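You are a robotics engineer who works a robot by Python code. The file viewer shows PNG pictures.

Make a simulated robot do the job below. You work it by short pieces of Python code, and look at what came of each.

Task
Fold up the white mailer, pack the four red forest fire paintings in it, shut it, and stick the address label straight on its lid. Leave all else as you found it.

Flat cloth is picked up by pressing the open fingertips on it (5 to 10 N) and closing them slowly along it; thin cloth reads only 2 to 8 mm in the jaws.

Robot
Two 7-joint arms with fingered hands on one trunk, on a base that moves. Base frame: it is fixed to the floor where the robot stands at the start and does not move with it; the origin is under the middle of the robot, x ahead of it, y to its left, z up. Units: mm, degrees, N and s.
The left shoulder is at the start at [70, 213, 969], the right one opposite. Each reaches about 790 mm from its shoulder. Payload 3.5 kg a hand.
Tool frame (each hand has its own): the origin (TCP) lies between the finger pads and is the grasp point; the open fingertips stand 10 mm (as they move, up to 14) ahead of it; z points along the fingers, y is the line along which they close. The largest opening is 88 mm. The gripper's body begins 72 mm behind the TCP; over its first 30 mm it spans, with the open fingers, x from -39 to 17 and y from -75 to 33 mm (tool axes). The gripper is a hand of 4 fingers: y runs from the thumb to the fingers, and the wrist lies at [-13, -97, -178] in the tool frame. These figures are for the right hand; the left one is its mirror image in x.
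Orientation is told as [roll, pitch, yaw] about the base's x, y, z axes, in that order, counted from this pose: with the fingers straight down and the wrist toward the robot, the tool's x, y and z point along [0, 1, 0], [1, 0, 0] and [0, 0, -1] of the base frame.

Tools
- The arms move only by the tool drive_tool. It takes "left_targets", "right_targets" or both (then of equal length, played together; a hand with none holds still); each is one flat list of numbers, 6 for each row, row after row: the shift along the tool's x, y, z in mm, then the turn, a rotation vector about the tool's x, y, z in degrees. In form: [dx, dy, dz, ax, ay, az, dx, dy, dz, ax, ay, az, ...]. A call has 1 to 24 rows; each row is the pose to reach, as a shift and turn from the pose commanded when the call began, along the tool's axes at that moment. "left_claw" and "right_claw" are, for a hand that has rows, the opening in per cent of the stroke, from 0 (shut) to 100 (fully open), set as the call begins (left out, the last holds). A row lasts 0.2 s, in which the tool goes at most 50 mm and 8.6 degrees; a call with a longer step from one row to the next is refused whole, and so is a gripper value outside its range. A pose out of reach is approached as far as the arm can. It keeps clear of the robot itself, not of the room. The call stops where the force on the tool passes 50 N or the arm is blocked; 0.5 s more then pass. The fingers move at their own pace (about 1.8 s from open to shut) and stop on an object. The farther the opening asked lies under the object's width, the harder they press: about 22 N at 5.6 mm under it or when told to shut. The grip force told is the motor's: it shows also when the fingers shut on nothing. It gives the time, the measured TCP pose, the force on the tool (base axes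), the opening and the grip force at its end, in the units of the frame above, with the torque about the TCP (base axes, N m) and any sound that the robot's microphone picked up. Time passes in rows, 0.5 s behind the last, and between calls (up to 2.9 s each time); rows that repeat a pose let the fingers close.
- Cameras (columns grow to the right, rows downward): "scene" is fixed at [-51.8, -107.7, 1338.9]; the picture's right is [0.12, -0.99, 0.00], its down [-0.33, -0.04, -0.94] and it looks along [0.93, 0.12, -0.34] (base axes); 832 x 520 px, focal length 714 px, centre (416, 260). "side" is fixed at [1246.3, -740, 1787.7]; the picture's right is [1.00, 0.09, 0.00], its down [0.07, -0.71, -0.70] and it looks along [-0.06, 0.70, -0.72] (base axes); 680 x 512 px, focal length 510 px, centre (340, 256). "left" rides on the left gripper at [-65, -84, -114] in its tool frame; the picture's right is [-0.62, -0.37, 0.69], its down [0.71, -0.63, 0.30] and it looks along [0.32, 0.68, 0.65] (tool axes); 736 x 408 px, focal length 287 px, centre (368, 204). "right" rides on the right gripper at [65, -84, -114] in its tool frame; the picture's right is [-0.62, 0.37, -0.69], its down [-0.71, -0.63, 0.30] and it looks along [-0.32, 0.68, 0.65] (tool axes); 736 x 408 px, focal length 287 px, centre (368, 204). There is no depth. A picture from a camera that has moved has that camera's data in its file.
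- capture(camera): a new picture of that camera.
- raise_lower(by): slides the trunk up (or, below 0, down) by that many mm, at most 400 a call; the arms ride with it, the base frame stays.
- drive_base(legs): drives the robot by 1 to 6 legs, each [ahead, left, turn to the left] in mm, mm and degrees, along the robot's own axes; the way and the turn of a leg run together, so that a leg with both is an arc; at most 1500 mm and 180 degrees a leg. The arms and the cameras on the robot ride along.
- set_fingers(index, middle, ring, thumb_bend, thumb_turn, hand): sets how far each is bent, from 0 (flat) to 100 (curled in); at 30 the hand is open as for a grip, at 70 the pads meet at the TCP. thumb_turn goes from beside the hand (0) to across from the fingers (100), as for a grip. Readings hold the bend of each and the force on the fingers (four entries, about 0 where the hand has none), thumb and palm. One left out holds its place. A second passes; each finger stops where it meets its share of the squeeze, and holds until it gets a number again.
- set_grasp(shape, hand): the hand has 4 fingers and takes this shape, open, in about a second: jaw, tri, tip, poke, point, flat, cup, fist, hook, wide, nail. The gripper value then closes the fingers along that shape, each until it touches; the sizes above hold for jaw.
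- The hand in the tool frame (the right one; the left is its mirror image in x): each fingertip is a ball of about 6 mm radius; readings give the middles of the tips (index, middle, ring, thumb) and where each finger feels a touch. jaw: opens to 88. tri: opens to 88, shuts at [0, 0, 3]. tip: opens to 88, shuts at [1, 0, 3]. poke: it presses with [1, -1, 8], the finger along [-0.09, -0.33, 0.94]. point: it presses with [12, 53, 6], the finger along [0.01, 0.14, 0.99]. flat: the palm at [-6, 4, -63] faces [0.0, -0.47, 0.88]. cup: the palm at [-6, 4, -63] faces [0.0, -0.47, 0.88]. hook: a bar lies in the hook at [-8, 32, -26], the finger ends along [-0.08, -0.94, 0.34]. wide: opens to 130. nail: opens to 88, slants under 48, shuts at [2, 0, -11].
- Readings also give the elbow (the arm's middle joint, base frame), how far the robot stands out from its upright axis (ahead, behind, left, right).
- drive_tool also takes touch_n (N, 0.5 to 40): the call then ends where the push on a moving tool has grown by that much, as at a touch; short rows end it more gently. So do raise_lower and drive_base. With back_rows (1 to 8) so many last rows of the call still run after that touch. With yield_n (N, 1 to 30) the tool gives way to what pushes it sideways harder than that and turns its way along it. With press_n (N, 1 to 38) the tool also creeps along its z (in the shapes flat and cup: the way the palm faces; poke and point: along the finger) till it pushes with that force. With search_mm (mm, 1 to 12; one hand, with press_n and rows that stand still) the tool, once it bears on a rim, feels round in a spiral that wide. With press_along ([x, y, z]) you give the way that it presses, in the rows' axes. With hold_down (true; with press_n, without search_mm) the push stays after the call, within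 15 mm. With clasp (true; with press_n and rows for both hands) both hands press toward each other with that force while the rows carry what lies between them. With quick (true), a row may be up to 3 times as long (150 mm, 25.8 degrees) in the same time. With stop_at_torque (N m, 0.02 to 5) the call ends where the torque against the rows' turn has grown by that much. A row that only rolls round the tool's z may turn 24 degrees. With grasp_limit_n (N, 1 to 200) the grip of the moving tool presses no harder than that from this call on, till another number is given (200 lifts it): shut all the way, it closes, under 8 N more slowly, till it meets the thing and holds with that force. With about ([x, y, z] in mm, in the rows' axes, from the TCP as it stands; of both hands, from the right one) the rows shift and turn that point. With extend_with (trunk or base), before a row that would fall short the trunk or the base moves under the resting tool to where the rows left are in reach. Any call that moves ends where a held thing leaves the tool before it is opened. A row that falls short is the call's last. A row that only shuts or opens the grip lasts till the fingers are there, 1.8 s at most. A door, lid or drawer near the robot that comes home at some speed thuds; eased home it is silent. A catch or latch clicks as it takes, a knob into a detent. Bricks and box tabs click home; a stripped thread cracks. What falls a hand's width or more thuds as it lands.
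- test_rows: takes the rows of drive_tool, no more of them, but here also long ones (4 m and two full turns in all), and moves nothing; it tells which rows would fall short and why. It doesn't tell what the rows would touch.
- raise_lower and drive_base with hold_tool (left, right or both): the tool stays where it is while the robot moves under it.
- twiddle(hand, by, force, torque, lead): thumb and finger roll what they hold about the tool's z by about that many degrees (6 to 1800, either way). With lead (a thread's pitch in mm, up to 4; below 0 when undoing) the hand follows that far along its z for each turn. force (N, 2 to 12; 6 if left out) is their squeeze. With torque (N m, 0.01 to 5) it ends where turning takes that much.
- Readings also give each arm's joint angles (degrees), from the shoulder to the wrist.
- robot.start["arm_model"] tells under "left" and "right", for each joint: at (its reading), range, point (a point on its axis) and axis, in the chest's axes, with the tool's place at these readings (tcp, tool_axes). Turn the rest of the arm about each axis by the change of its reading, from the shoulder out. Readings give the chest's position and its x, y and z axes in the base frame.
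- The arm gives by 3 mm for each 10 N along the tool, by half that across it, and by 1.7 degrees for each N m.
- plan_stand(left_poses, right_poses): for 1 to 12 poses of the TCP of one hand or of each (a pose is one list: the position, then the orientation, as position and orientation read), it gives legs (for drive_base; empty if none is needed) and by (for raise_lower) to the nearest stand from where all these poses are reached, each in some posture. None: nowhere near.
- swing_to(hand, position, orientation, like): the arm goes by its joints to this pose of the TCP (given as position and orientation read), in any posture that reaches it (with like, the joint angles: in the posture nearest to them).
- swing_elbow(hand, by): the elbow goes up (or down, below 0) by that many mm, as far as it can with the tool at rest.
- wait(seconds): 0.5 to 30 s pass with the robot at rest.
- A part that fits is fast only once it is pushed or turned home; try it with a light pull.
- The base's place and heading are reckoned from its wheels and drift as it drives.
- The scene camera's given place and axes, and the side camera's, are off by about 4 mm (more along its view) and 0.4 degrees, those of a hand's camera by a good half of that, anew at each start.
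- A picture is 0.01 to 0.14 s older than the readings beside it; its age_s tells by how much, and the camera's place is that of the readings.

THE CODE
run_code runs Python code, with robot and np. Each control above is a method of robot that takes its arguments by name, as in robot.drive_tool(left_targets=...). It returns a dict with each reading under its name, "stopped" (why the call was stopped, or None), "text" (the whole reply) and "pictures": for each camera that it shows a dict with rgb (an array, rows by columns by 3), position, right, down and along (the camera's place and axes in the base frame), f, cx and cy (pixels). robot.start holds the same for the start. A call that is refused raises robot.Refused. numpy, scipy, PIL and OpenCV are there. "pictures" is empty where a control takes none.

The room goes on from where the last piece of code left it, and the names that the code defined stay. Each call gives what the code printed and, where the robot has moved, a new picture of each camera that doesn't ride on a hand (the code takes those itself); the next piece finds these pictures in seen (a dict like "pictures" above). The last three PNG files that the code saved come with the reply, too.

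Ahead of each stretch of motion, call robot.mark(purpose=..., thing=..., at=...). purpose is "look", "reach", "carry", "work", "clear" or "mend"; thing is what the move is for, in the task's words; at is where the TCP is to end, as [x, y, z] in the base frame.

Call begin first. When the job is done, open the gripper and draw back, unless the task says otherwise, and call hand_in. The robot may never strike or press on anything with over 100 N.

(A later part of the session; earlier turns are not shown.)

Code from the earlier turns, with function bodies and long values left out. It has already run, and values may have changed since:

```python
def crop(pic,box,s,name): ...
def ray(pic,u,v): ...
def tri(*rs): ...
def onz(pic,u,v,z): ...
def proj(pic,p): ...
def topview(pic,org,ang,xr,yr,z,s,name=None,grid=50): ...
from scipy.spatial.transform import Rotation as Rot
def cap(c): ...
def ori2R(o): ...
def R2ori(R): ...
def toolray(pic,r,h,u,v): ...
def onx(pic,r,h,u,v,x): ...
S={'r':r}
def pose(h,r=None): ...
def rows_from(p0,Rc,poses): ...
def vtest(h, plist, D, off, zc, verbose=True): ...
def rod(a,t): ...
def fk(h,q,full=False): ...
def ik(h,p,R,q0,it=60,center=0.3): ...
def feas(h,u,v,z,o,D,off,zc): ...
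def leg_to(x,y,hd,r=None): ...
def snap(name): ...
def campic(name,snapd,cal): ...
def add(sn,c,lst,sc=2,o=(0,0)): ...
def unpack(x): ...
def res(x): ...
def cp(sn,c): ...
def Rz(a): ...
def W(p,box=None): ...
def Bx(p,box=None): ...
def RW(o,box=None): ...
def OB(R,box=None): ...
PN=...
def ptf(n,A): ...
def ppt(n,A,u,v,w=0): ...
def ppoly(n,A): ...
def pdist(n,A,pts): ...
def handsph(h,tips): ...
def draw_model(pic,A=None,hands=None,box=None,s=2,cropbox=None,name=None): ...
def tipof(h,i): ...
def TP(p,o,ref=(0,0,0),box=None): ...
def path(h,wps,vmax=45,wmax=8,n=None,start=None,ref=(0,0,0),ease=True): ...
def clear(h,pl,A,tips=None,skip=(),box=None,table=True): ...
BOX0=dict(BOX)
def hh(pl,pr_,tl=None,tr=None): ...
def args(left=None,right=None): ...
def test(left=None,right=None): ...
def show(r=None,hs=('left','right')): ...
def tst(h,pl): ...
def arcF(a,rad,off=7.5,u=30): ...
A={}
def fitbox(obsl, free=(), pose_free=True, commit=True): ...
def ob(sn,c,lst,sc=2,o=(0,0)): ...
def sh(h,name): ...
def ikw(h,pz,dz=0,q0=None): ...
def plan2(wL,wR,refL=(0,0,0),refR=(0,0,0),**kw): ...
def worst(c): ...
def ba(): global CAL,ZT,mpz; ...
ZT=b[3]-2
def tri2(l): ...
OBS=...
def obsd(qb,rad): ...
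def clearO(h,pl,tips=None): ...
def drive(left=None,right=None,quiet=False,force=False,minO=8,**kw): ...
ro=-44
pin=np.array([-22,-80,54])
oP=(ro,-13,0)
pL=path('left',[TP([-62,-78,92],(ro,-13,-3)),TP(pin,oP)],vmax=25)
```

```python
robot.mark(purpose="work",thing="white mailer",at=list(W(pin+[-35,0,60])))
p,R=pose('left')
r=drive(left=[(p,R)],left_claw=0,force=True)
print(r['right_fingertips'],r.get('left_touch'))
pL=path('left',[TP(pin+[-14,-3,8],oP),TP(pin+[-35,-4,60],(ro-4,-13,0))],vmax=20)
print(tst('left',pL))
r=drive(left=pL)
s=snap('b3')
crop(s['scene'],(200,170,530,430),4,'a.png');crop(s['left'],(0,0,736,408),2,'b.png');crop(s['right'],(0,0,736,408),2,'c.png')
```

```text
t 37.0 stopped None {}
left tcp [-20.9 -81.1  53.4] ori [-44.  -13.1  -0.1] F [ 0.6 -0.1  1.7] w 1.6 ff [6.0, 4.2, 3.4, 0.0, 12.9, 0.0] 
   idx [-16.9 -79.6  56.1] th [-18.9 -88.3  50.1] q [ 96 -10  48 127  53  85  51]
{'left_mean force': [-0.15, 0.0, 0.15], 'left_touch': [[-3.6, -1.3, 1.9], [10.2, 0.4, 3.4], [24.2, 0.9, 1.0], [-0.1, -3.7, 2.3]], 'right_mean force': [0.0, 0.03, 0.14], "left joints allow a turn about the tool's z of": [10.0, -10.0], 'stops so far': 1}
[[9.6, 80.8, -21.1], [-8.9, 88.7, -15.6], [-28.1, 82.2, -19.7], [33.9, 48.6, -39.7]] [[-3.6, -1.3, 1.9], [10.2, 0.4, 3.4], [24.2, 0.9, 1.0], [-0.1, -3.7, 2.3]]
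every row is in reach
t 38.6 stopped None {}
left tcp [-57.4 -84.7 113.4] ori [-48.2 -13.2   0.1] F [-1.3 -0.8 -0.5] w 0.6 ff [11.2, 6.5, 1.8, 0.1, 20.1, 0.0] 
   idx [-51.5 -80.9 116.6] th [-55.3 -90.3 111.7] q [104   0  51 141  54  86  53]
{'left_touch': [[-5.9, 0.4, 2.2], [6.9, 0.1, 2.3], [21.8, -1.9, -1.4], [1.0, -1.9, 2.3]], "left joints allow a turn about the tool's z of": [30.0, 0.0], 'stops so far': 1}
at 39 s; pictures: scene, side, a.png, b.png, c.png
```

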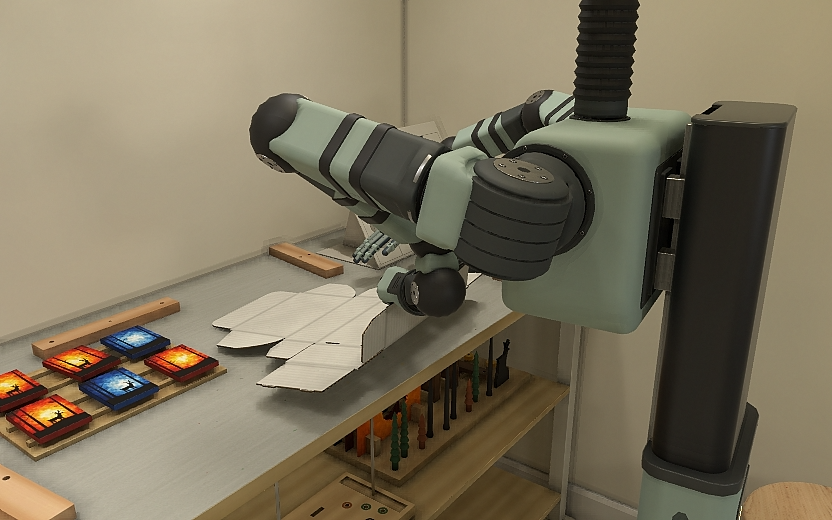

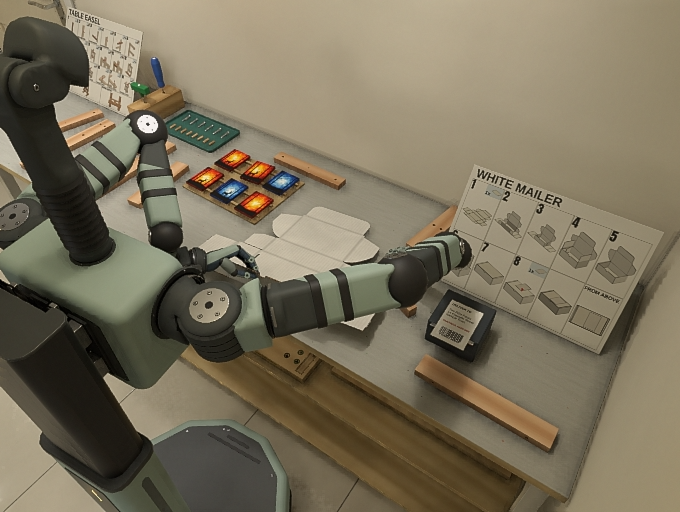

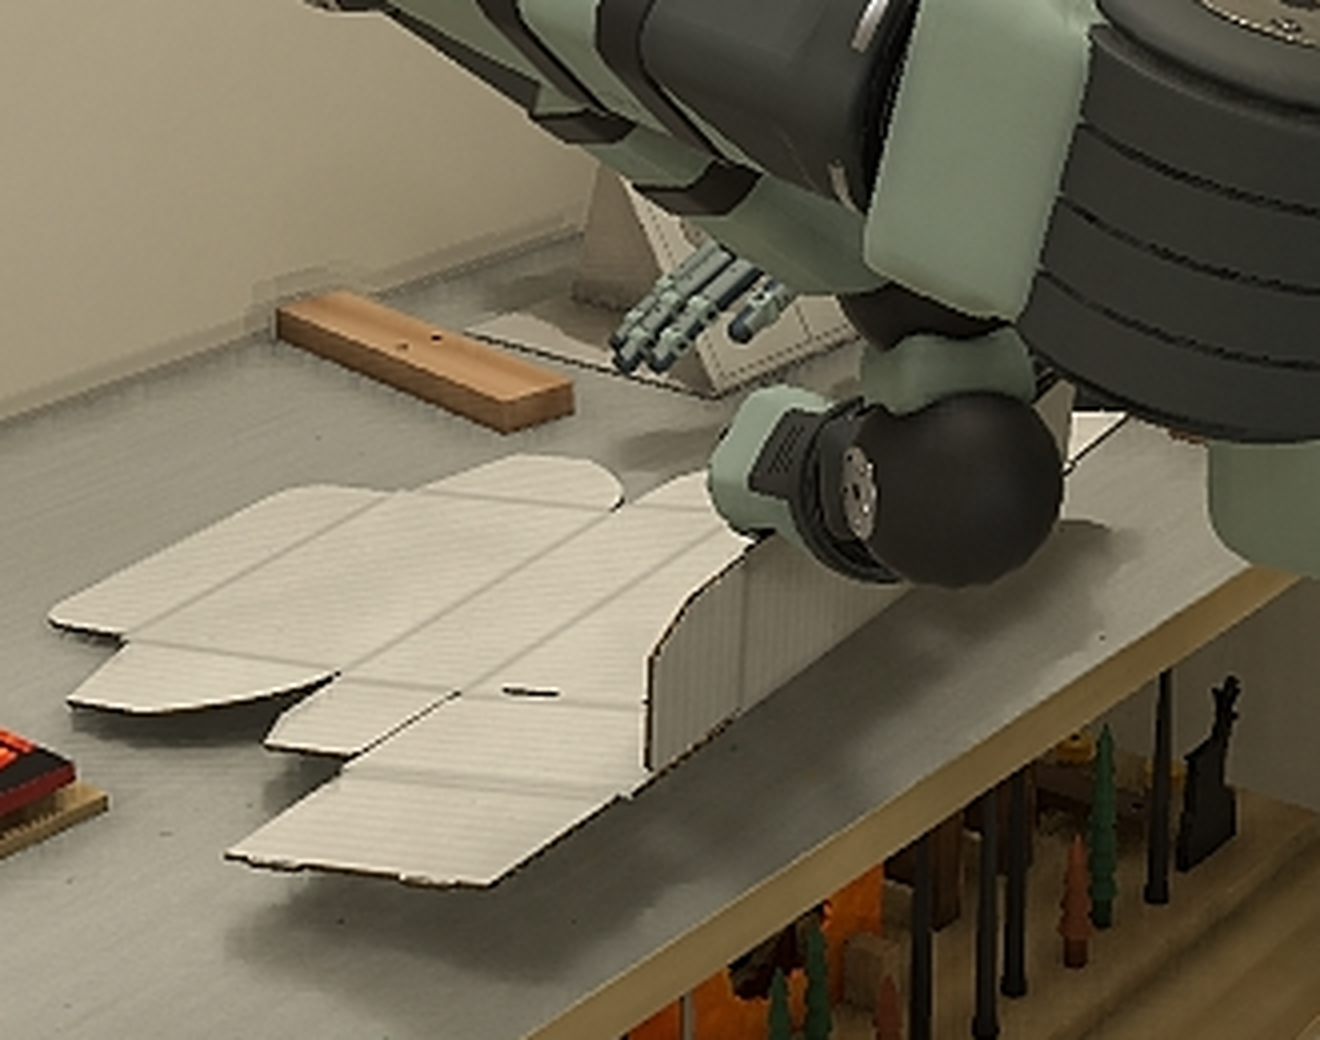

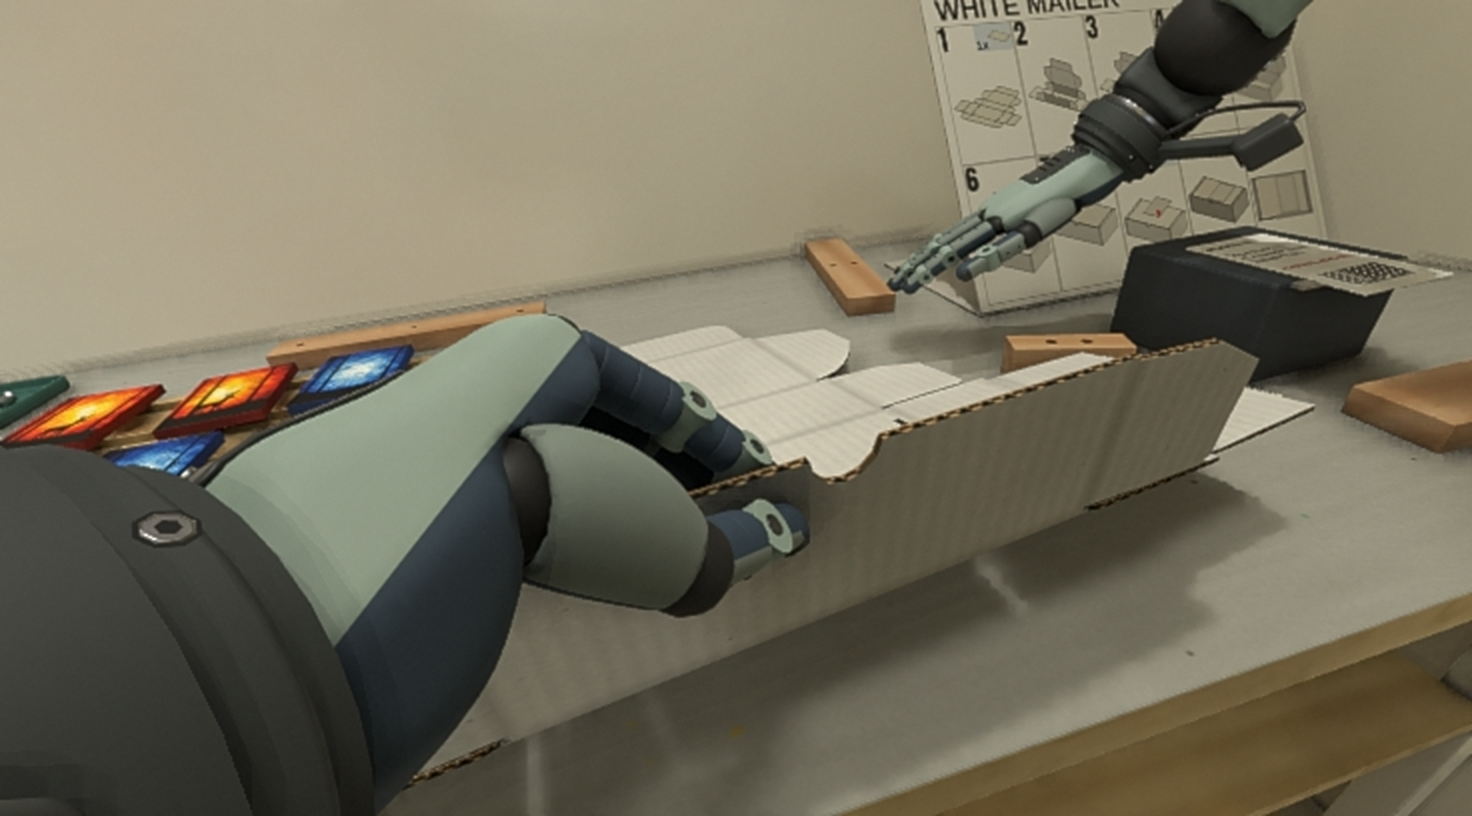

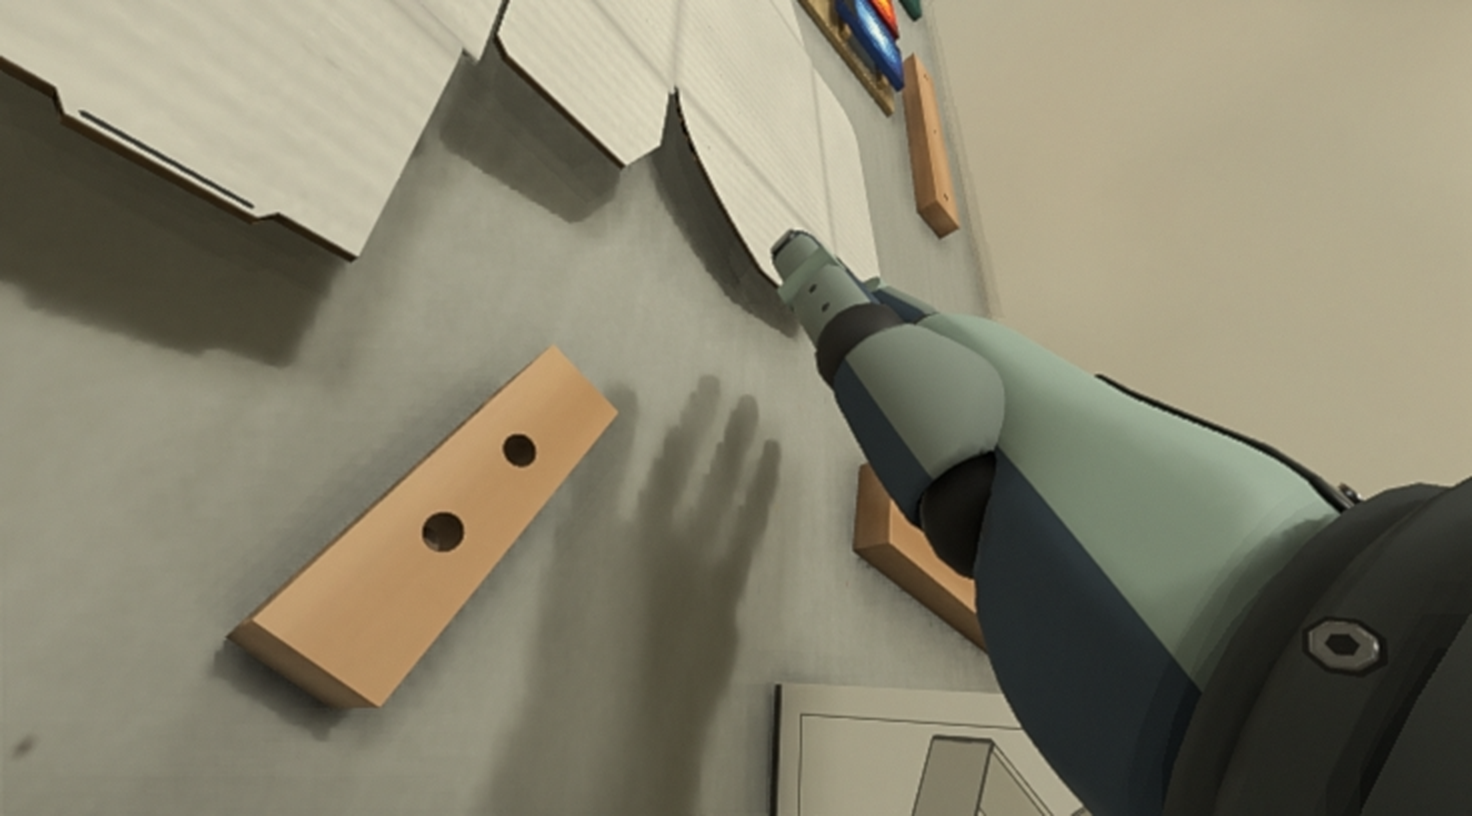

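```python
def tri3(sn,**k):
    l=[]
    for c,(x,y) in k.items():
        if c=='scene': l.append((sn,c,SC[0]+x/4,SC[1]+y/4))
        else: l.append((sn,c,x/2,y/2))
    p,e=tri2(l);return Bx(p),np.round(e,1)
SC=(200,170)
print('wing far',tri3('b3',scene=(521,455),left=(821,329)))
print('wing near',tri3('b3',scene=(588,459),left=(849,340),right=(770,281)))
print('notch',tri3('b3',scene=(612,510),left=(819,379),right=(676,90)))
print('ear',tri3('b3',left=(919,364),right=(624,166)))
print('flap',tri3('b3',left=(1081,353),right=(355,259)))
p,R=pose('right');print([Bx(p+R@np.array(t)) for t in S['r']['right_fingertips']])
```

```text
wing far (array([119.9, 214.6,  19.2]), array([0.1, 0.1]))
wing near (array([126.8, 179. ,  21.9]), array([0.9, 0.9, 1.4]))
notch (array([ 66.1, 119.5,  28. ]), array([0.8, 0.8, 0.3]))
ear (array([133.9,  98.8,  32. ]), array([0.4, 0.4]))
flap (array([217.7,  43.2,  41.8]), array([0.6, 0.6]))
[array([171.2, 162.7,  63.1]), array([172.7, 182.8,  57.7]), array([187.6, 196.7,  61.3]), array([189.1, 126. ,  80.6])]
at 39 s; pictures: none, as the robot has not moved
```

```python
S['r']=robot.raise_lower(by=45);show()
s=snap('b4')
crop(s['scene'],(200,170,530,430),4,'a.png');crop(s['left'],(0,0,736,408),2,'b.png');crop(s['right'],(0,0,736,408),2,'c.png')
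```

```text
t 39.7 stopped None {}
left tcp [-57.8 -83.6 158.3] ori [-48.2 -13.2   0.1] F [ 0.3  0.1 -1. ] w 0.6 ff [12.2, 8.2, 1.6, 0.0, 21.3, 0.0] 
   idx [-51.9 -79.9 161.5] th [-55.7 -89.3 156.6] q [104   0  51 141  55  86  53]
right tcp [246.7 133.8  81.4] ori [ 0.7 -2.3 62.1] F [ 0.8 -0.7 -0.1] w 0.0 ff [0.1, 0.1, 0.0, 0.0, 0.0, 0.0] 
   idx [171.7 162.9 105.8] th [189.5 126.2 123.4] q [ 100   51   45   61   21  -47 -115]
{'left_touch': [[-5.0, 0.6, 1.9], [5.3, -0.5, 2.8], [22.6, -2.7, -1.3], [-0.9, -3.3, 2.2]], 'stops so far': 1}
at 40 s; pictures: scene, side, a.png, b.png, c.png
```

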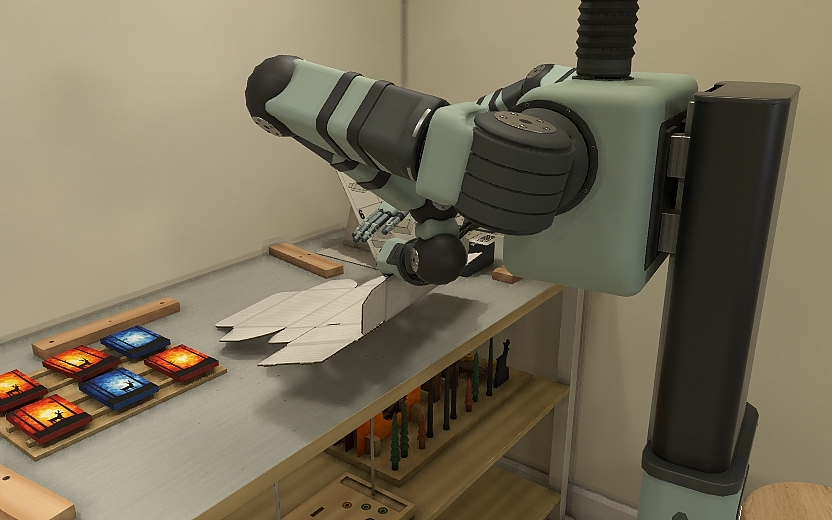

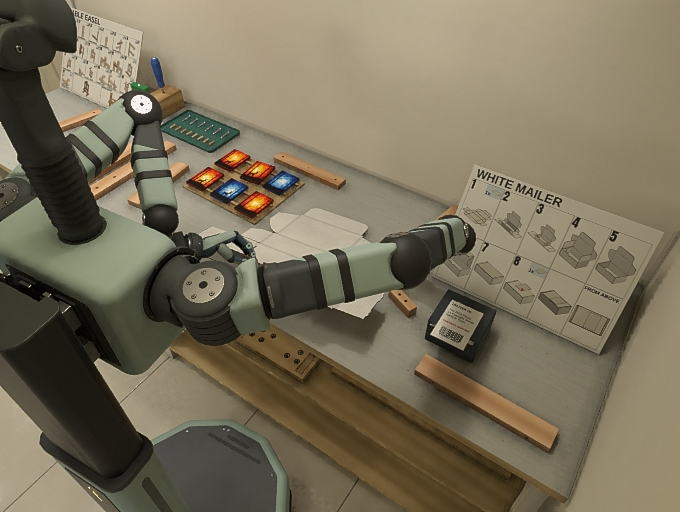

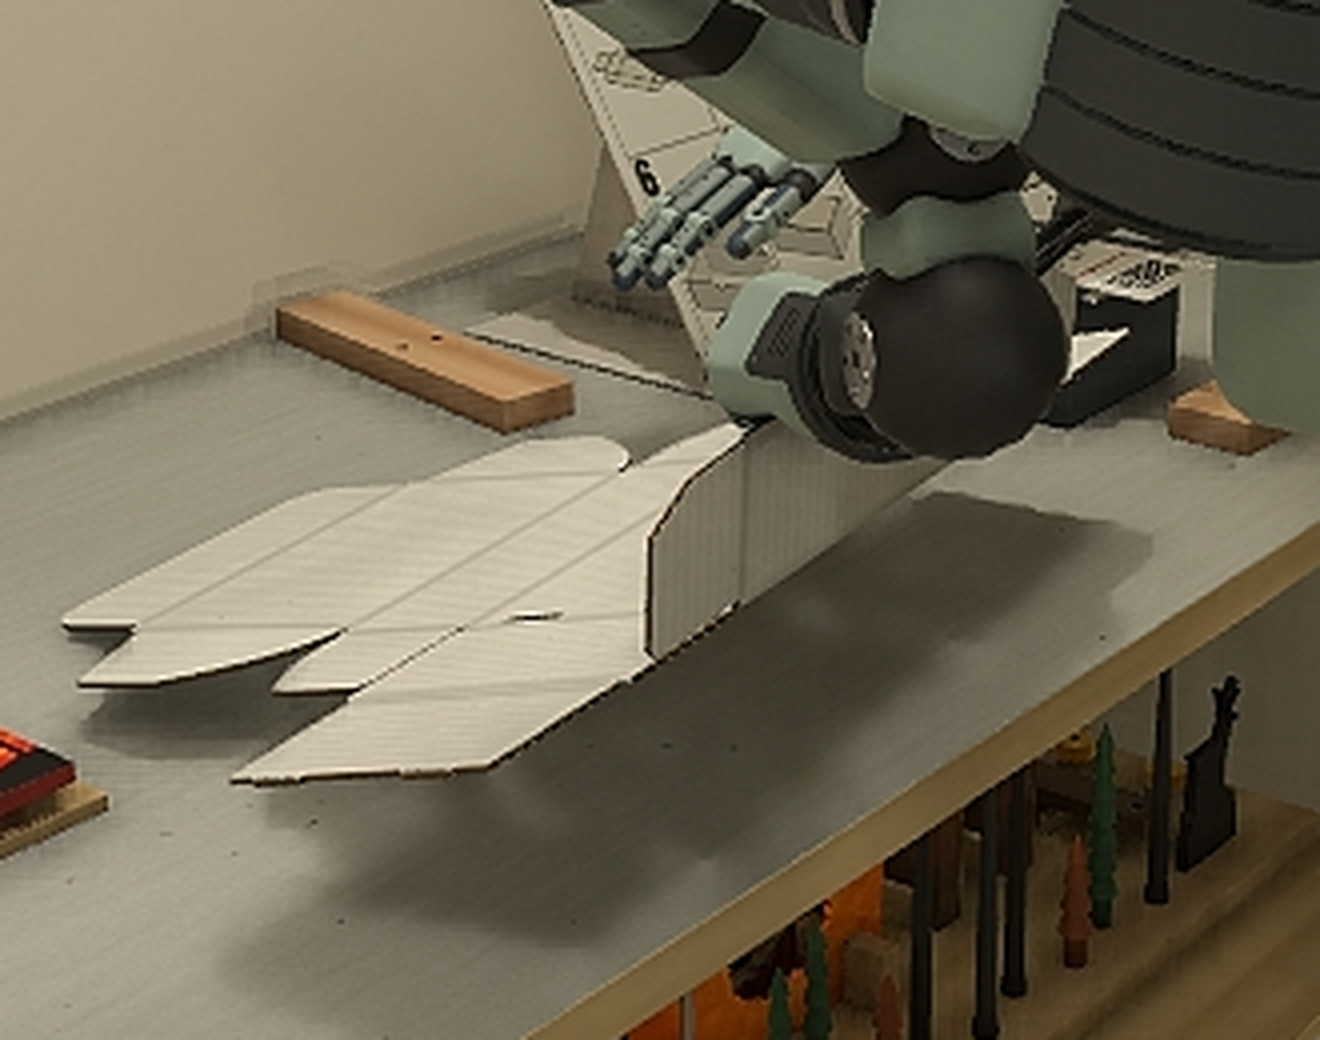

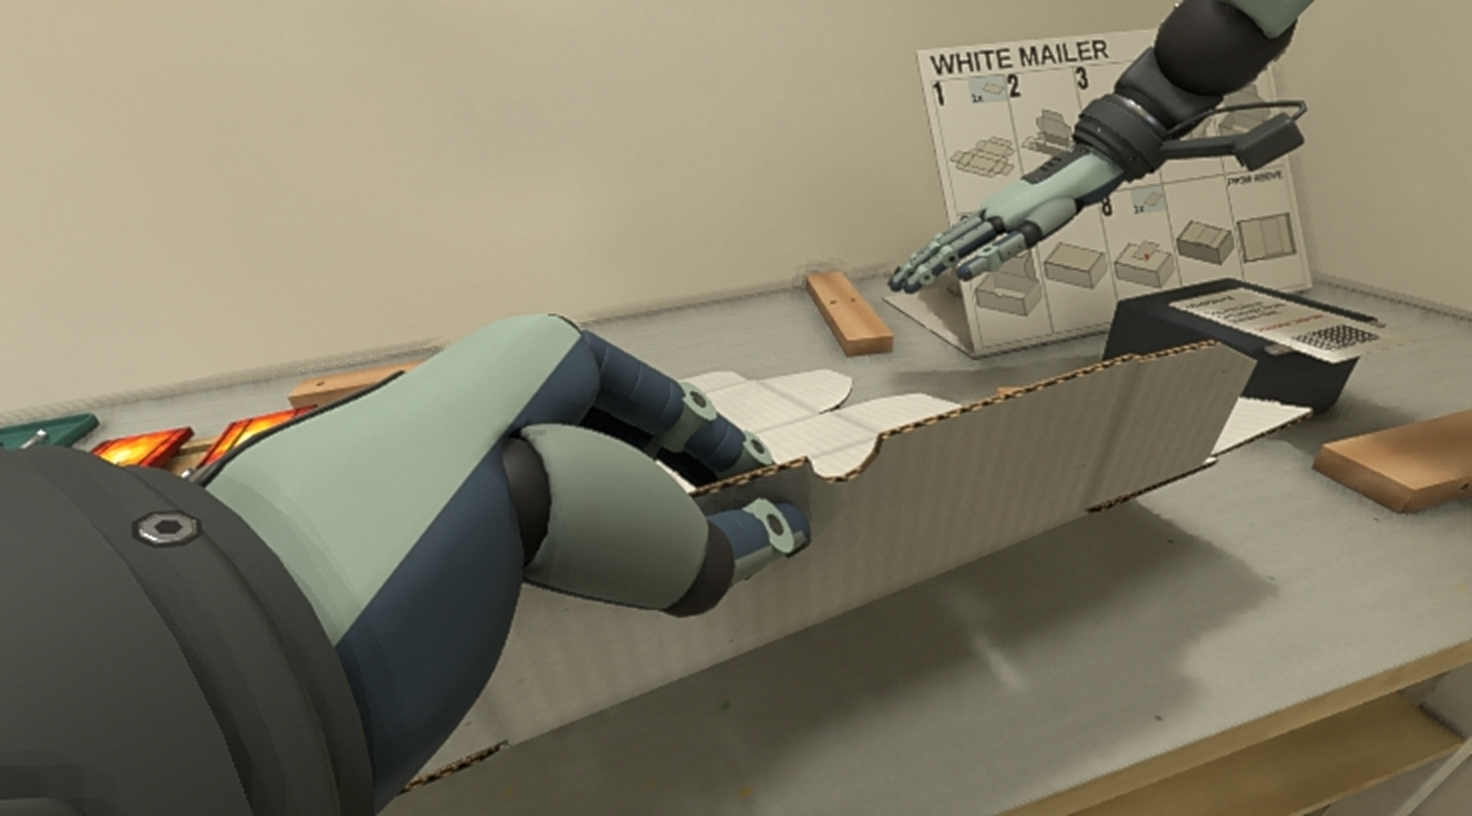

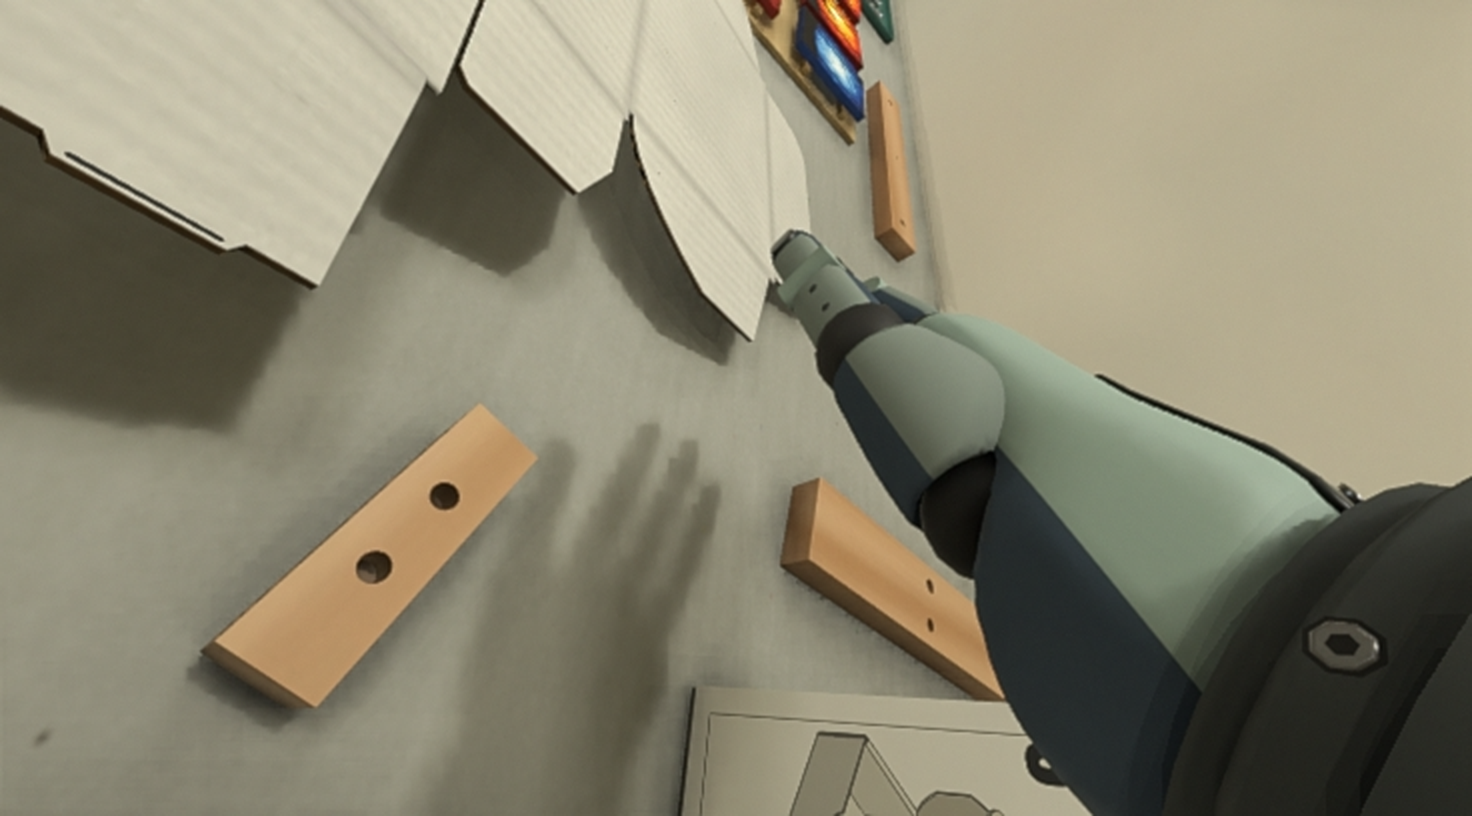

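```python
pts={'wf':(tri3('b4',left=(827,369),right=(752,339),scene=(530,438)),(158,238)),'wn':(tri3('b4',left=(853,378),right=(703,292)),(158,194)),'notch':(tri3('b4',scene=(620,470),left=(822,412),right=(631,117)),(98,138)),'ear':(tri3('b4',left=(922,393),right=(577,192)),(168,118)),'flap':((Bx(onz(cp('b4','right'),315/2,286/2,ZT+76)),0),(252.5,61))}
for k,v in pts.items():print(k,v)
X=np.array([[*v[1],1] for k,v in pts.items() if k!='flap']);Y=np.array([v[0][0] for k,v in pts.items() if k!='flap'])
Rk,_=Rot.align_vectors(Y-Y.mean(0),X-X.mean(0));Rk=Rk.as_matrix();tk=Y.mean(0)-Rk@X.mean(0)
print(Rot.from_matrix(Rk).as_euler('xyz',degrees=True),tk,Rk@[252.5,61,1]+tk,Rk@[0,330,1]+tk,Rk@[-22,-67,0]+tk)
def clearT(h,pl,A,Rk,tk,skip=()):
    nm,c,rad=handsph(h,S['r'][h+'_fingertips']);out=[];keep=np.array([n not in skip for n in nm])
    for p,R in pl:
        q=(Bx(p+c@R.T)-tk)@Rk;best=(999,'','')
        for n in PN:
            d=np.where(keep,pdist(n,A,q)-rad-1,999);i=d.argmin()
            if d[i]<best[0]:best=(round(d[i]),nm[i],n)
        out.append(best)
    return out
fm=tipof('right',1)
for yaw,pit,v in((80,-8,185),(85,-10,185),(75,-5,190)):
    o=(0,pit,yaw);dv=np.array([-np.sin(np.radians(yaw)),np.cos(np.radians(yaw)),0])
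    e0=np.array([95,v,9.]);pR=[TP(e0-dv*k,o,fm) for k in(55,35,20,10,0,-10)]
    print(o,clearT('right',pR,{'F':75},Rk,tk),min(clearO('right',pR)),tst('right',pR))
```

```text
wf ((array([122.1, 209.4,  27.1]), array([1.4, 0.1, 1.5])), (158, 238))
wn ((array([122.7, 166.8,  36.5]), array([0.7, 0.7])), (158, 194))
notch ((array([ 65.1, 113.7,  48.8]), array([1. , 0.6, 0.4])), (98, 138))
ear ((array([133.6,  93.3,  55.2]), array([0.6, 0.6])), (168, 118))
flap ((array([220.8,  39.1,  76. ]), 0), (252.5, 61))
[-13.6  -0.9   0.7] [-33.1 -23.5  79. ] [218.8  39.3  69.7] [-36.  297.5   2.4] [-54.5 -88.9  94.3]
(0, -8, 80) [(29, 'midT', 'wr'), (17, 'ringT', 'wr'), (9, 'ring', 'wr'), (4, 'ring', 'wr'), (0, 'ring', 'wr'), (-4, 'ring', 'wr')] (-7, 'cam', 'disp') right hand would fall short: row 1, 2, 3, 4, 5, 6 (row 1: the arm is stretched; short by 26.0 mm and 5.0 degrees; the last pose is in reach with the trunk moved by -50.0 mm; with extend_with the robot looks for a place from which 
(0, -10, 85) [(29, 'midT', 'wr'), (16, 'ringT', 'wr'), (8, 'ring', 'wr'), (4, 'ring', 'wr'), (0, 'ring', 'wr'), (-4, 'ring', 'wr')] (-14, 'cam', 'disp') right hand would fall short: row 1, 2, 3, 4, 5, 6 (row 1: the arm is stretched; short by 45.0 mm and 10.0 degrees; the last pose is in reach with the trunk moved by -100.0 mm; with extend_with the robot looks for a place from whic
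(0, -5, 75) [(29, 'midT', 'wr'), (16, 'mid', 'wr'), (8, 'mid', 'wr'), (3, 'ring', 'wr'), (-2, 'mid', 'wr'), (-7, 'ring', 'wr')] (3, 'ring0', 'disp') every row is in reach
at 40 s; pictures: scene, side
```

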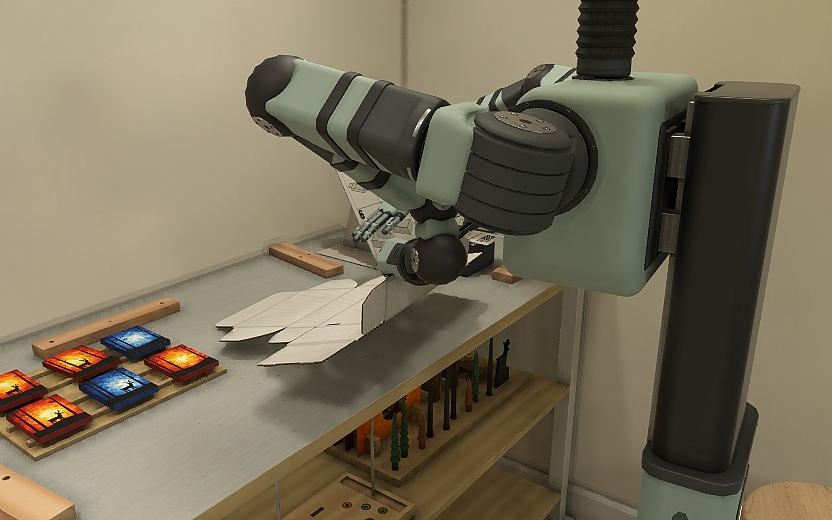

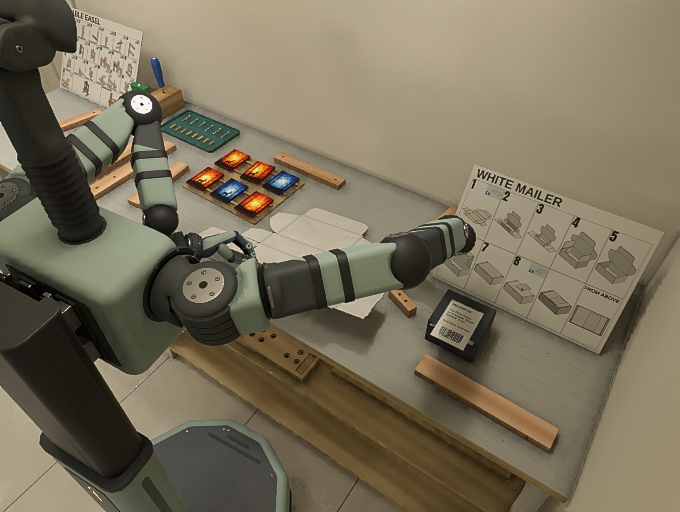

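```python
for yaw,pit,u,v,ro in((65,0,98,180,0),(70,0,98,180,0),(70,2,98,175,0),(70,0,95,175,-10),(65,-3,95,180,0),(72,0,95,170,0)):
    o=(ro,pit,yaw);dv=np.array([-np.sin(np.radians(yaw)),np.cos(np.radians(yaw)),0])
    e0=np.array([u,v,9.]);pR=[TP(e0-dv*k,o,fm) for k in(45,30,15,0,-10)]
    print(o,u,v,clearT('right',pR,{'F':75},Rk,tk),min(clearO('right',pR)),tst('right',pR)[:40])
    print('     ',clearT('right',pR,{'F':75},Rk,tk,skip=('idx','mid','ring','idxT','midT','ringT')))
print(tri3('b3',left=(1138,243),scene=(0,0))[0] if 0 else '')
for nm,l in [('disp top far-left',[('b2','left',1142/2,131/2),('s2','scene',310+697/6,110+765/6),('s2','side',420+143/5,150+697/5)]),('disp top near-left',[('b2','left',1322/2,141/2),('s2','scene',310+948/6,110+817/6),('s2','side',420+38/5,150+848/5)]),('label near-left',[('b3','left',1368/2,294/2),('b4','left',1332/2,363/2),('s2','side',420+50/5,150+918/5)]),('label near-right',[('b3','left',1451/2,272/2),('s2','side',420+218/5,150+1004/5)]),('label far-left',[('b3','left',1187/2,246/2),('b4','left',1169/2,301/2),('s2','side',420+163/5,150+747/5),('s2','scene',310+787/6,110+752/6)]),('label far-right',[('s2','side',420+321/5,150+816/5),('s2','scene',310+898/6,110+702/6)])]:
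    p,e=tri2(l);print(nm,Bx(p,BOX0),np.array(e))
```

```text
(0, 0, 65) 98 180 [(26, 'midT', 'wr'), (16, 'mid', 'wr'), (7, 'mid', 'wr'), (-2, 'mid', 'wr'), (-6, 'mid', 'wr')] (14, 'th', 'block') every row is in reach
      [(27, 'thT', 'eBr'), (23, 'thT', 'eBr'), (21, 'thT', 'eBr'), (14, 'thT', 'wr'), (7, 'thT', 'wr')]
(0, 0, 70) 98 180 [(26, 'midT', 'wr'), (16, 'mid', 'wr'), (7, 'mid', 'wr'), (-2, 'mid', 'wr'), (-6, 'ring', 'wr')] (13, 'th', 'block') every row is in reach
      [(33, 'thT', 'eBr'), (28, 'thT', 'eBr'), (25, 'thT', 'eBr'), (16, 'thT', 'wr'), (8, 'thT', 'wr')]
(0, 2, 70) 98 175 [(27, 'midT', 'wr'), (16, 'mid', 'wr'), (8, 'mid', 'wr'), (-3, 'mid', 'wr'), (-6, 'ring', 'wr')] (15, 'th', 'block') every row is in reach
      [(30, 'thT', 'eBr'), (24, 'thT', 'eBr'), (21, 'thT', 'eBr'), (18, 'thT', 'wr'), (10, 'thT', 'wr')]
(-10, 0, 70) 95 175 [(25, 'midT', 'wr'), (14, 'ringT', 'wr'), (5, 'ring', 'wr'), (-3, 'ring', 'wr'), (-7, 'ring', 'wr')] (8, 'th', 'block') every row is in reach
      [(33, 'thT', 'eBr'), (27, 'cam', 'ir'), (16, 'cam', 'ir'), (8, 'cam', 'ir'), (6, 'cam', 'ir')]
(0, -3, 65) 95 180 [(24, 'midT', 'wr'), (15, 'mid', 'wr'), (7, 'mid', 'wr'), (-2, 'mid', 'wr'), (-6, 'mid', 'wr')] (9, 'th', 'block') every row is in reach
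      [(27, 'thT', 'eBr'), (23, 'thT', 'eBr'), (20, 'cam', 'ir'), (14, 'thT', 'wr'), (9, 'thT', 'wr')]
(0, 0, 72) 95 170 [(26, 'midT', 'wr'), (17, 'mid', 'wr'), (8, 'ring', 'wr'), (-1, 'mid', 'wr'), (-5, 'ring', 'wr')] (12, 'th', 'block') every row is in reach
      [(30, 'thT', 'eBr'), (23, 'thT', 'eBr'), (19, 'thT', 'eBr'), (16, 'thT', 'eBr'), (14, 'thT', 'wr')]

disp top far-left [331.2 134.6  71.8] [1.2 0.5 0.9]
disp top near-left [324.8  26.   73.9] [2.2 1.7 1.3]
label near-left [344.6  -6.9  73.8] [1.2 1.8 1.9]
label near-right [423.1  -8.1  73.2] [0.8 0.8]
label far-left [351.1 107.9  75.8] [0.8 0.7 0.6 0.8]
label far-right [427.3 105.3  76.9] [0.6 0.6]
at 40 s; pictures: scene, side
```

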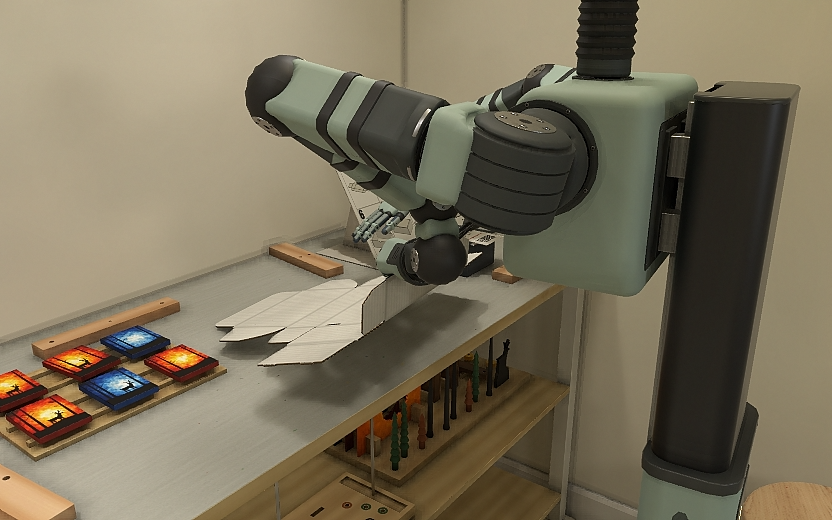

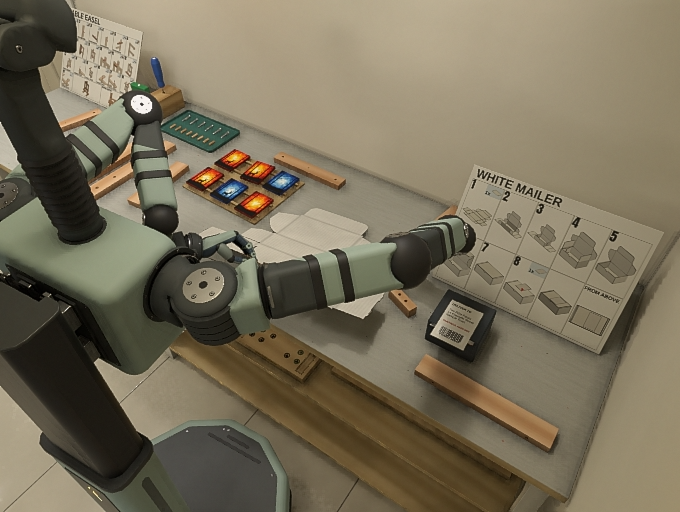

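```python
OBS['disp']=[385,64,-2,62,73,77]
o=(0,0,70);dv=np.array([-np.sin(np.radians(70)),np.cos(np.radians(70)),0]);e0=np.array([94,181,9.5])
robot.mark(purpose="reach",thing="white mailer lid",at=list(TP(e0,o,fm)[0]))
pR=path('right',[TP(e0-dv*55+[0,5,45],o,fm),TP(e0-dv*42+[0,0,4],o,fm),TP(e0-dv*25,o,fm),TP(e0,o,fm)],ref=fm,vmax=25)
print(clearT('right',pR,{'F':75},Rk,tk),clearO('right',pR))
r=drive(right=pR)
s=snap('b5')
crop(s['scene'],(200,170,530,430),4,'a.png');crop(s['left'],(0,0,736,408),2,'b.png');crop(s['right'],(0,0,736,408),2,'c.png')
```

```text
[(62, 'midT', 'wr'), (39, 'midT', 'wr'), (19, 'midT', 'wr'), (12, 'midT', 'wr'), (16, 'mid', 'wr'), (3, 'mid', 'wr'), (-5, 'mid', 'wr')] [(78, 'ring0', 'disp'), (68, 'ring0', 'disp'), (52, 'th', 'block'), (29, 'th', 'block'), (19, 'th', 'block'), (26, 'th', 'block'), (31, 'th', 'block')]
t 42.4 stopped None {}
right tcp [173.8 140.3  -3.4] ori [-0.2  0.  70. ] F [ 0.4  0.8 -0.4] w 0.0 ff [0.0, 0.1, 0.1, 0.1, 0.0, 0.0] 
   idx [ 94.6 159.   17.6] th [118.1 124.3  36.3] q [  86   39   46   55   12  -43 -114]
{'left_touch': [[-5.3, 0.9, 1.6], [10.4, -2.4, 1.7], [22.0, -4.2, -1.1], [-0.1, -2.4, 1.8]], "right joints allow a turn about the tool's z of": [160.0, -20.0], 'stops so far': 1}
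at 42 s; pictures: scene, side, a.png, b.png, c.png
```

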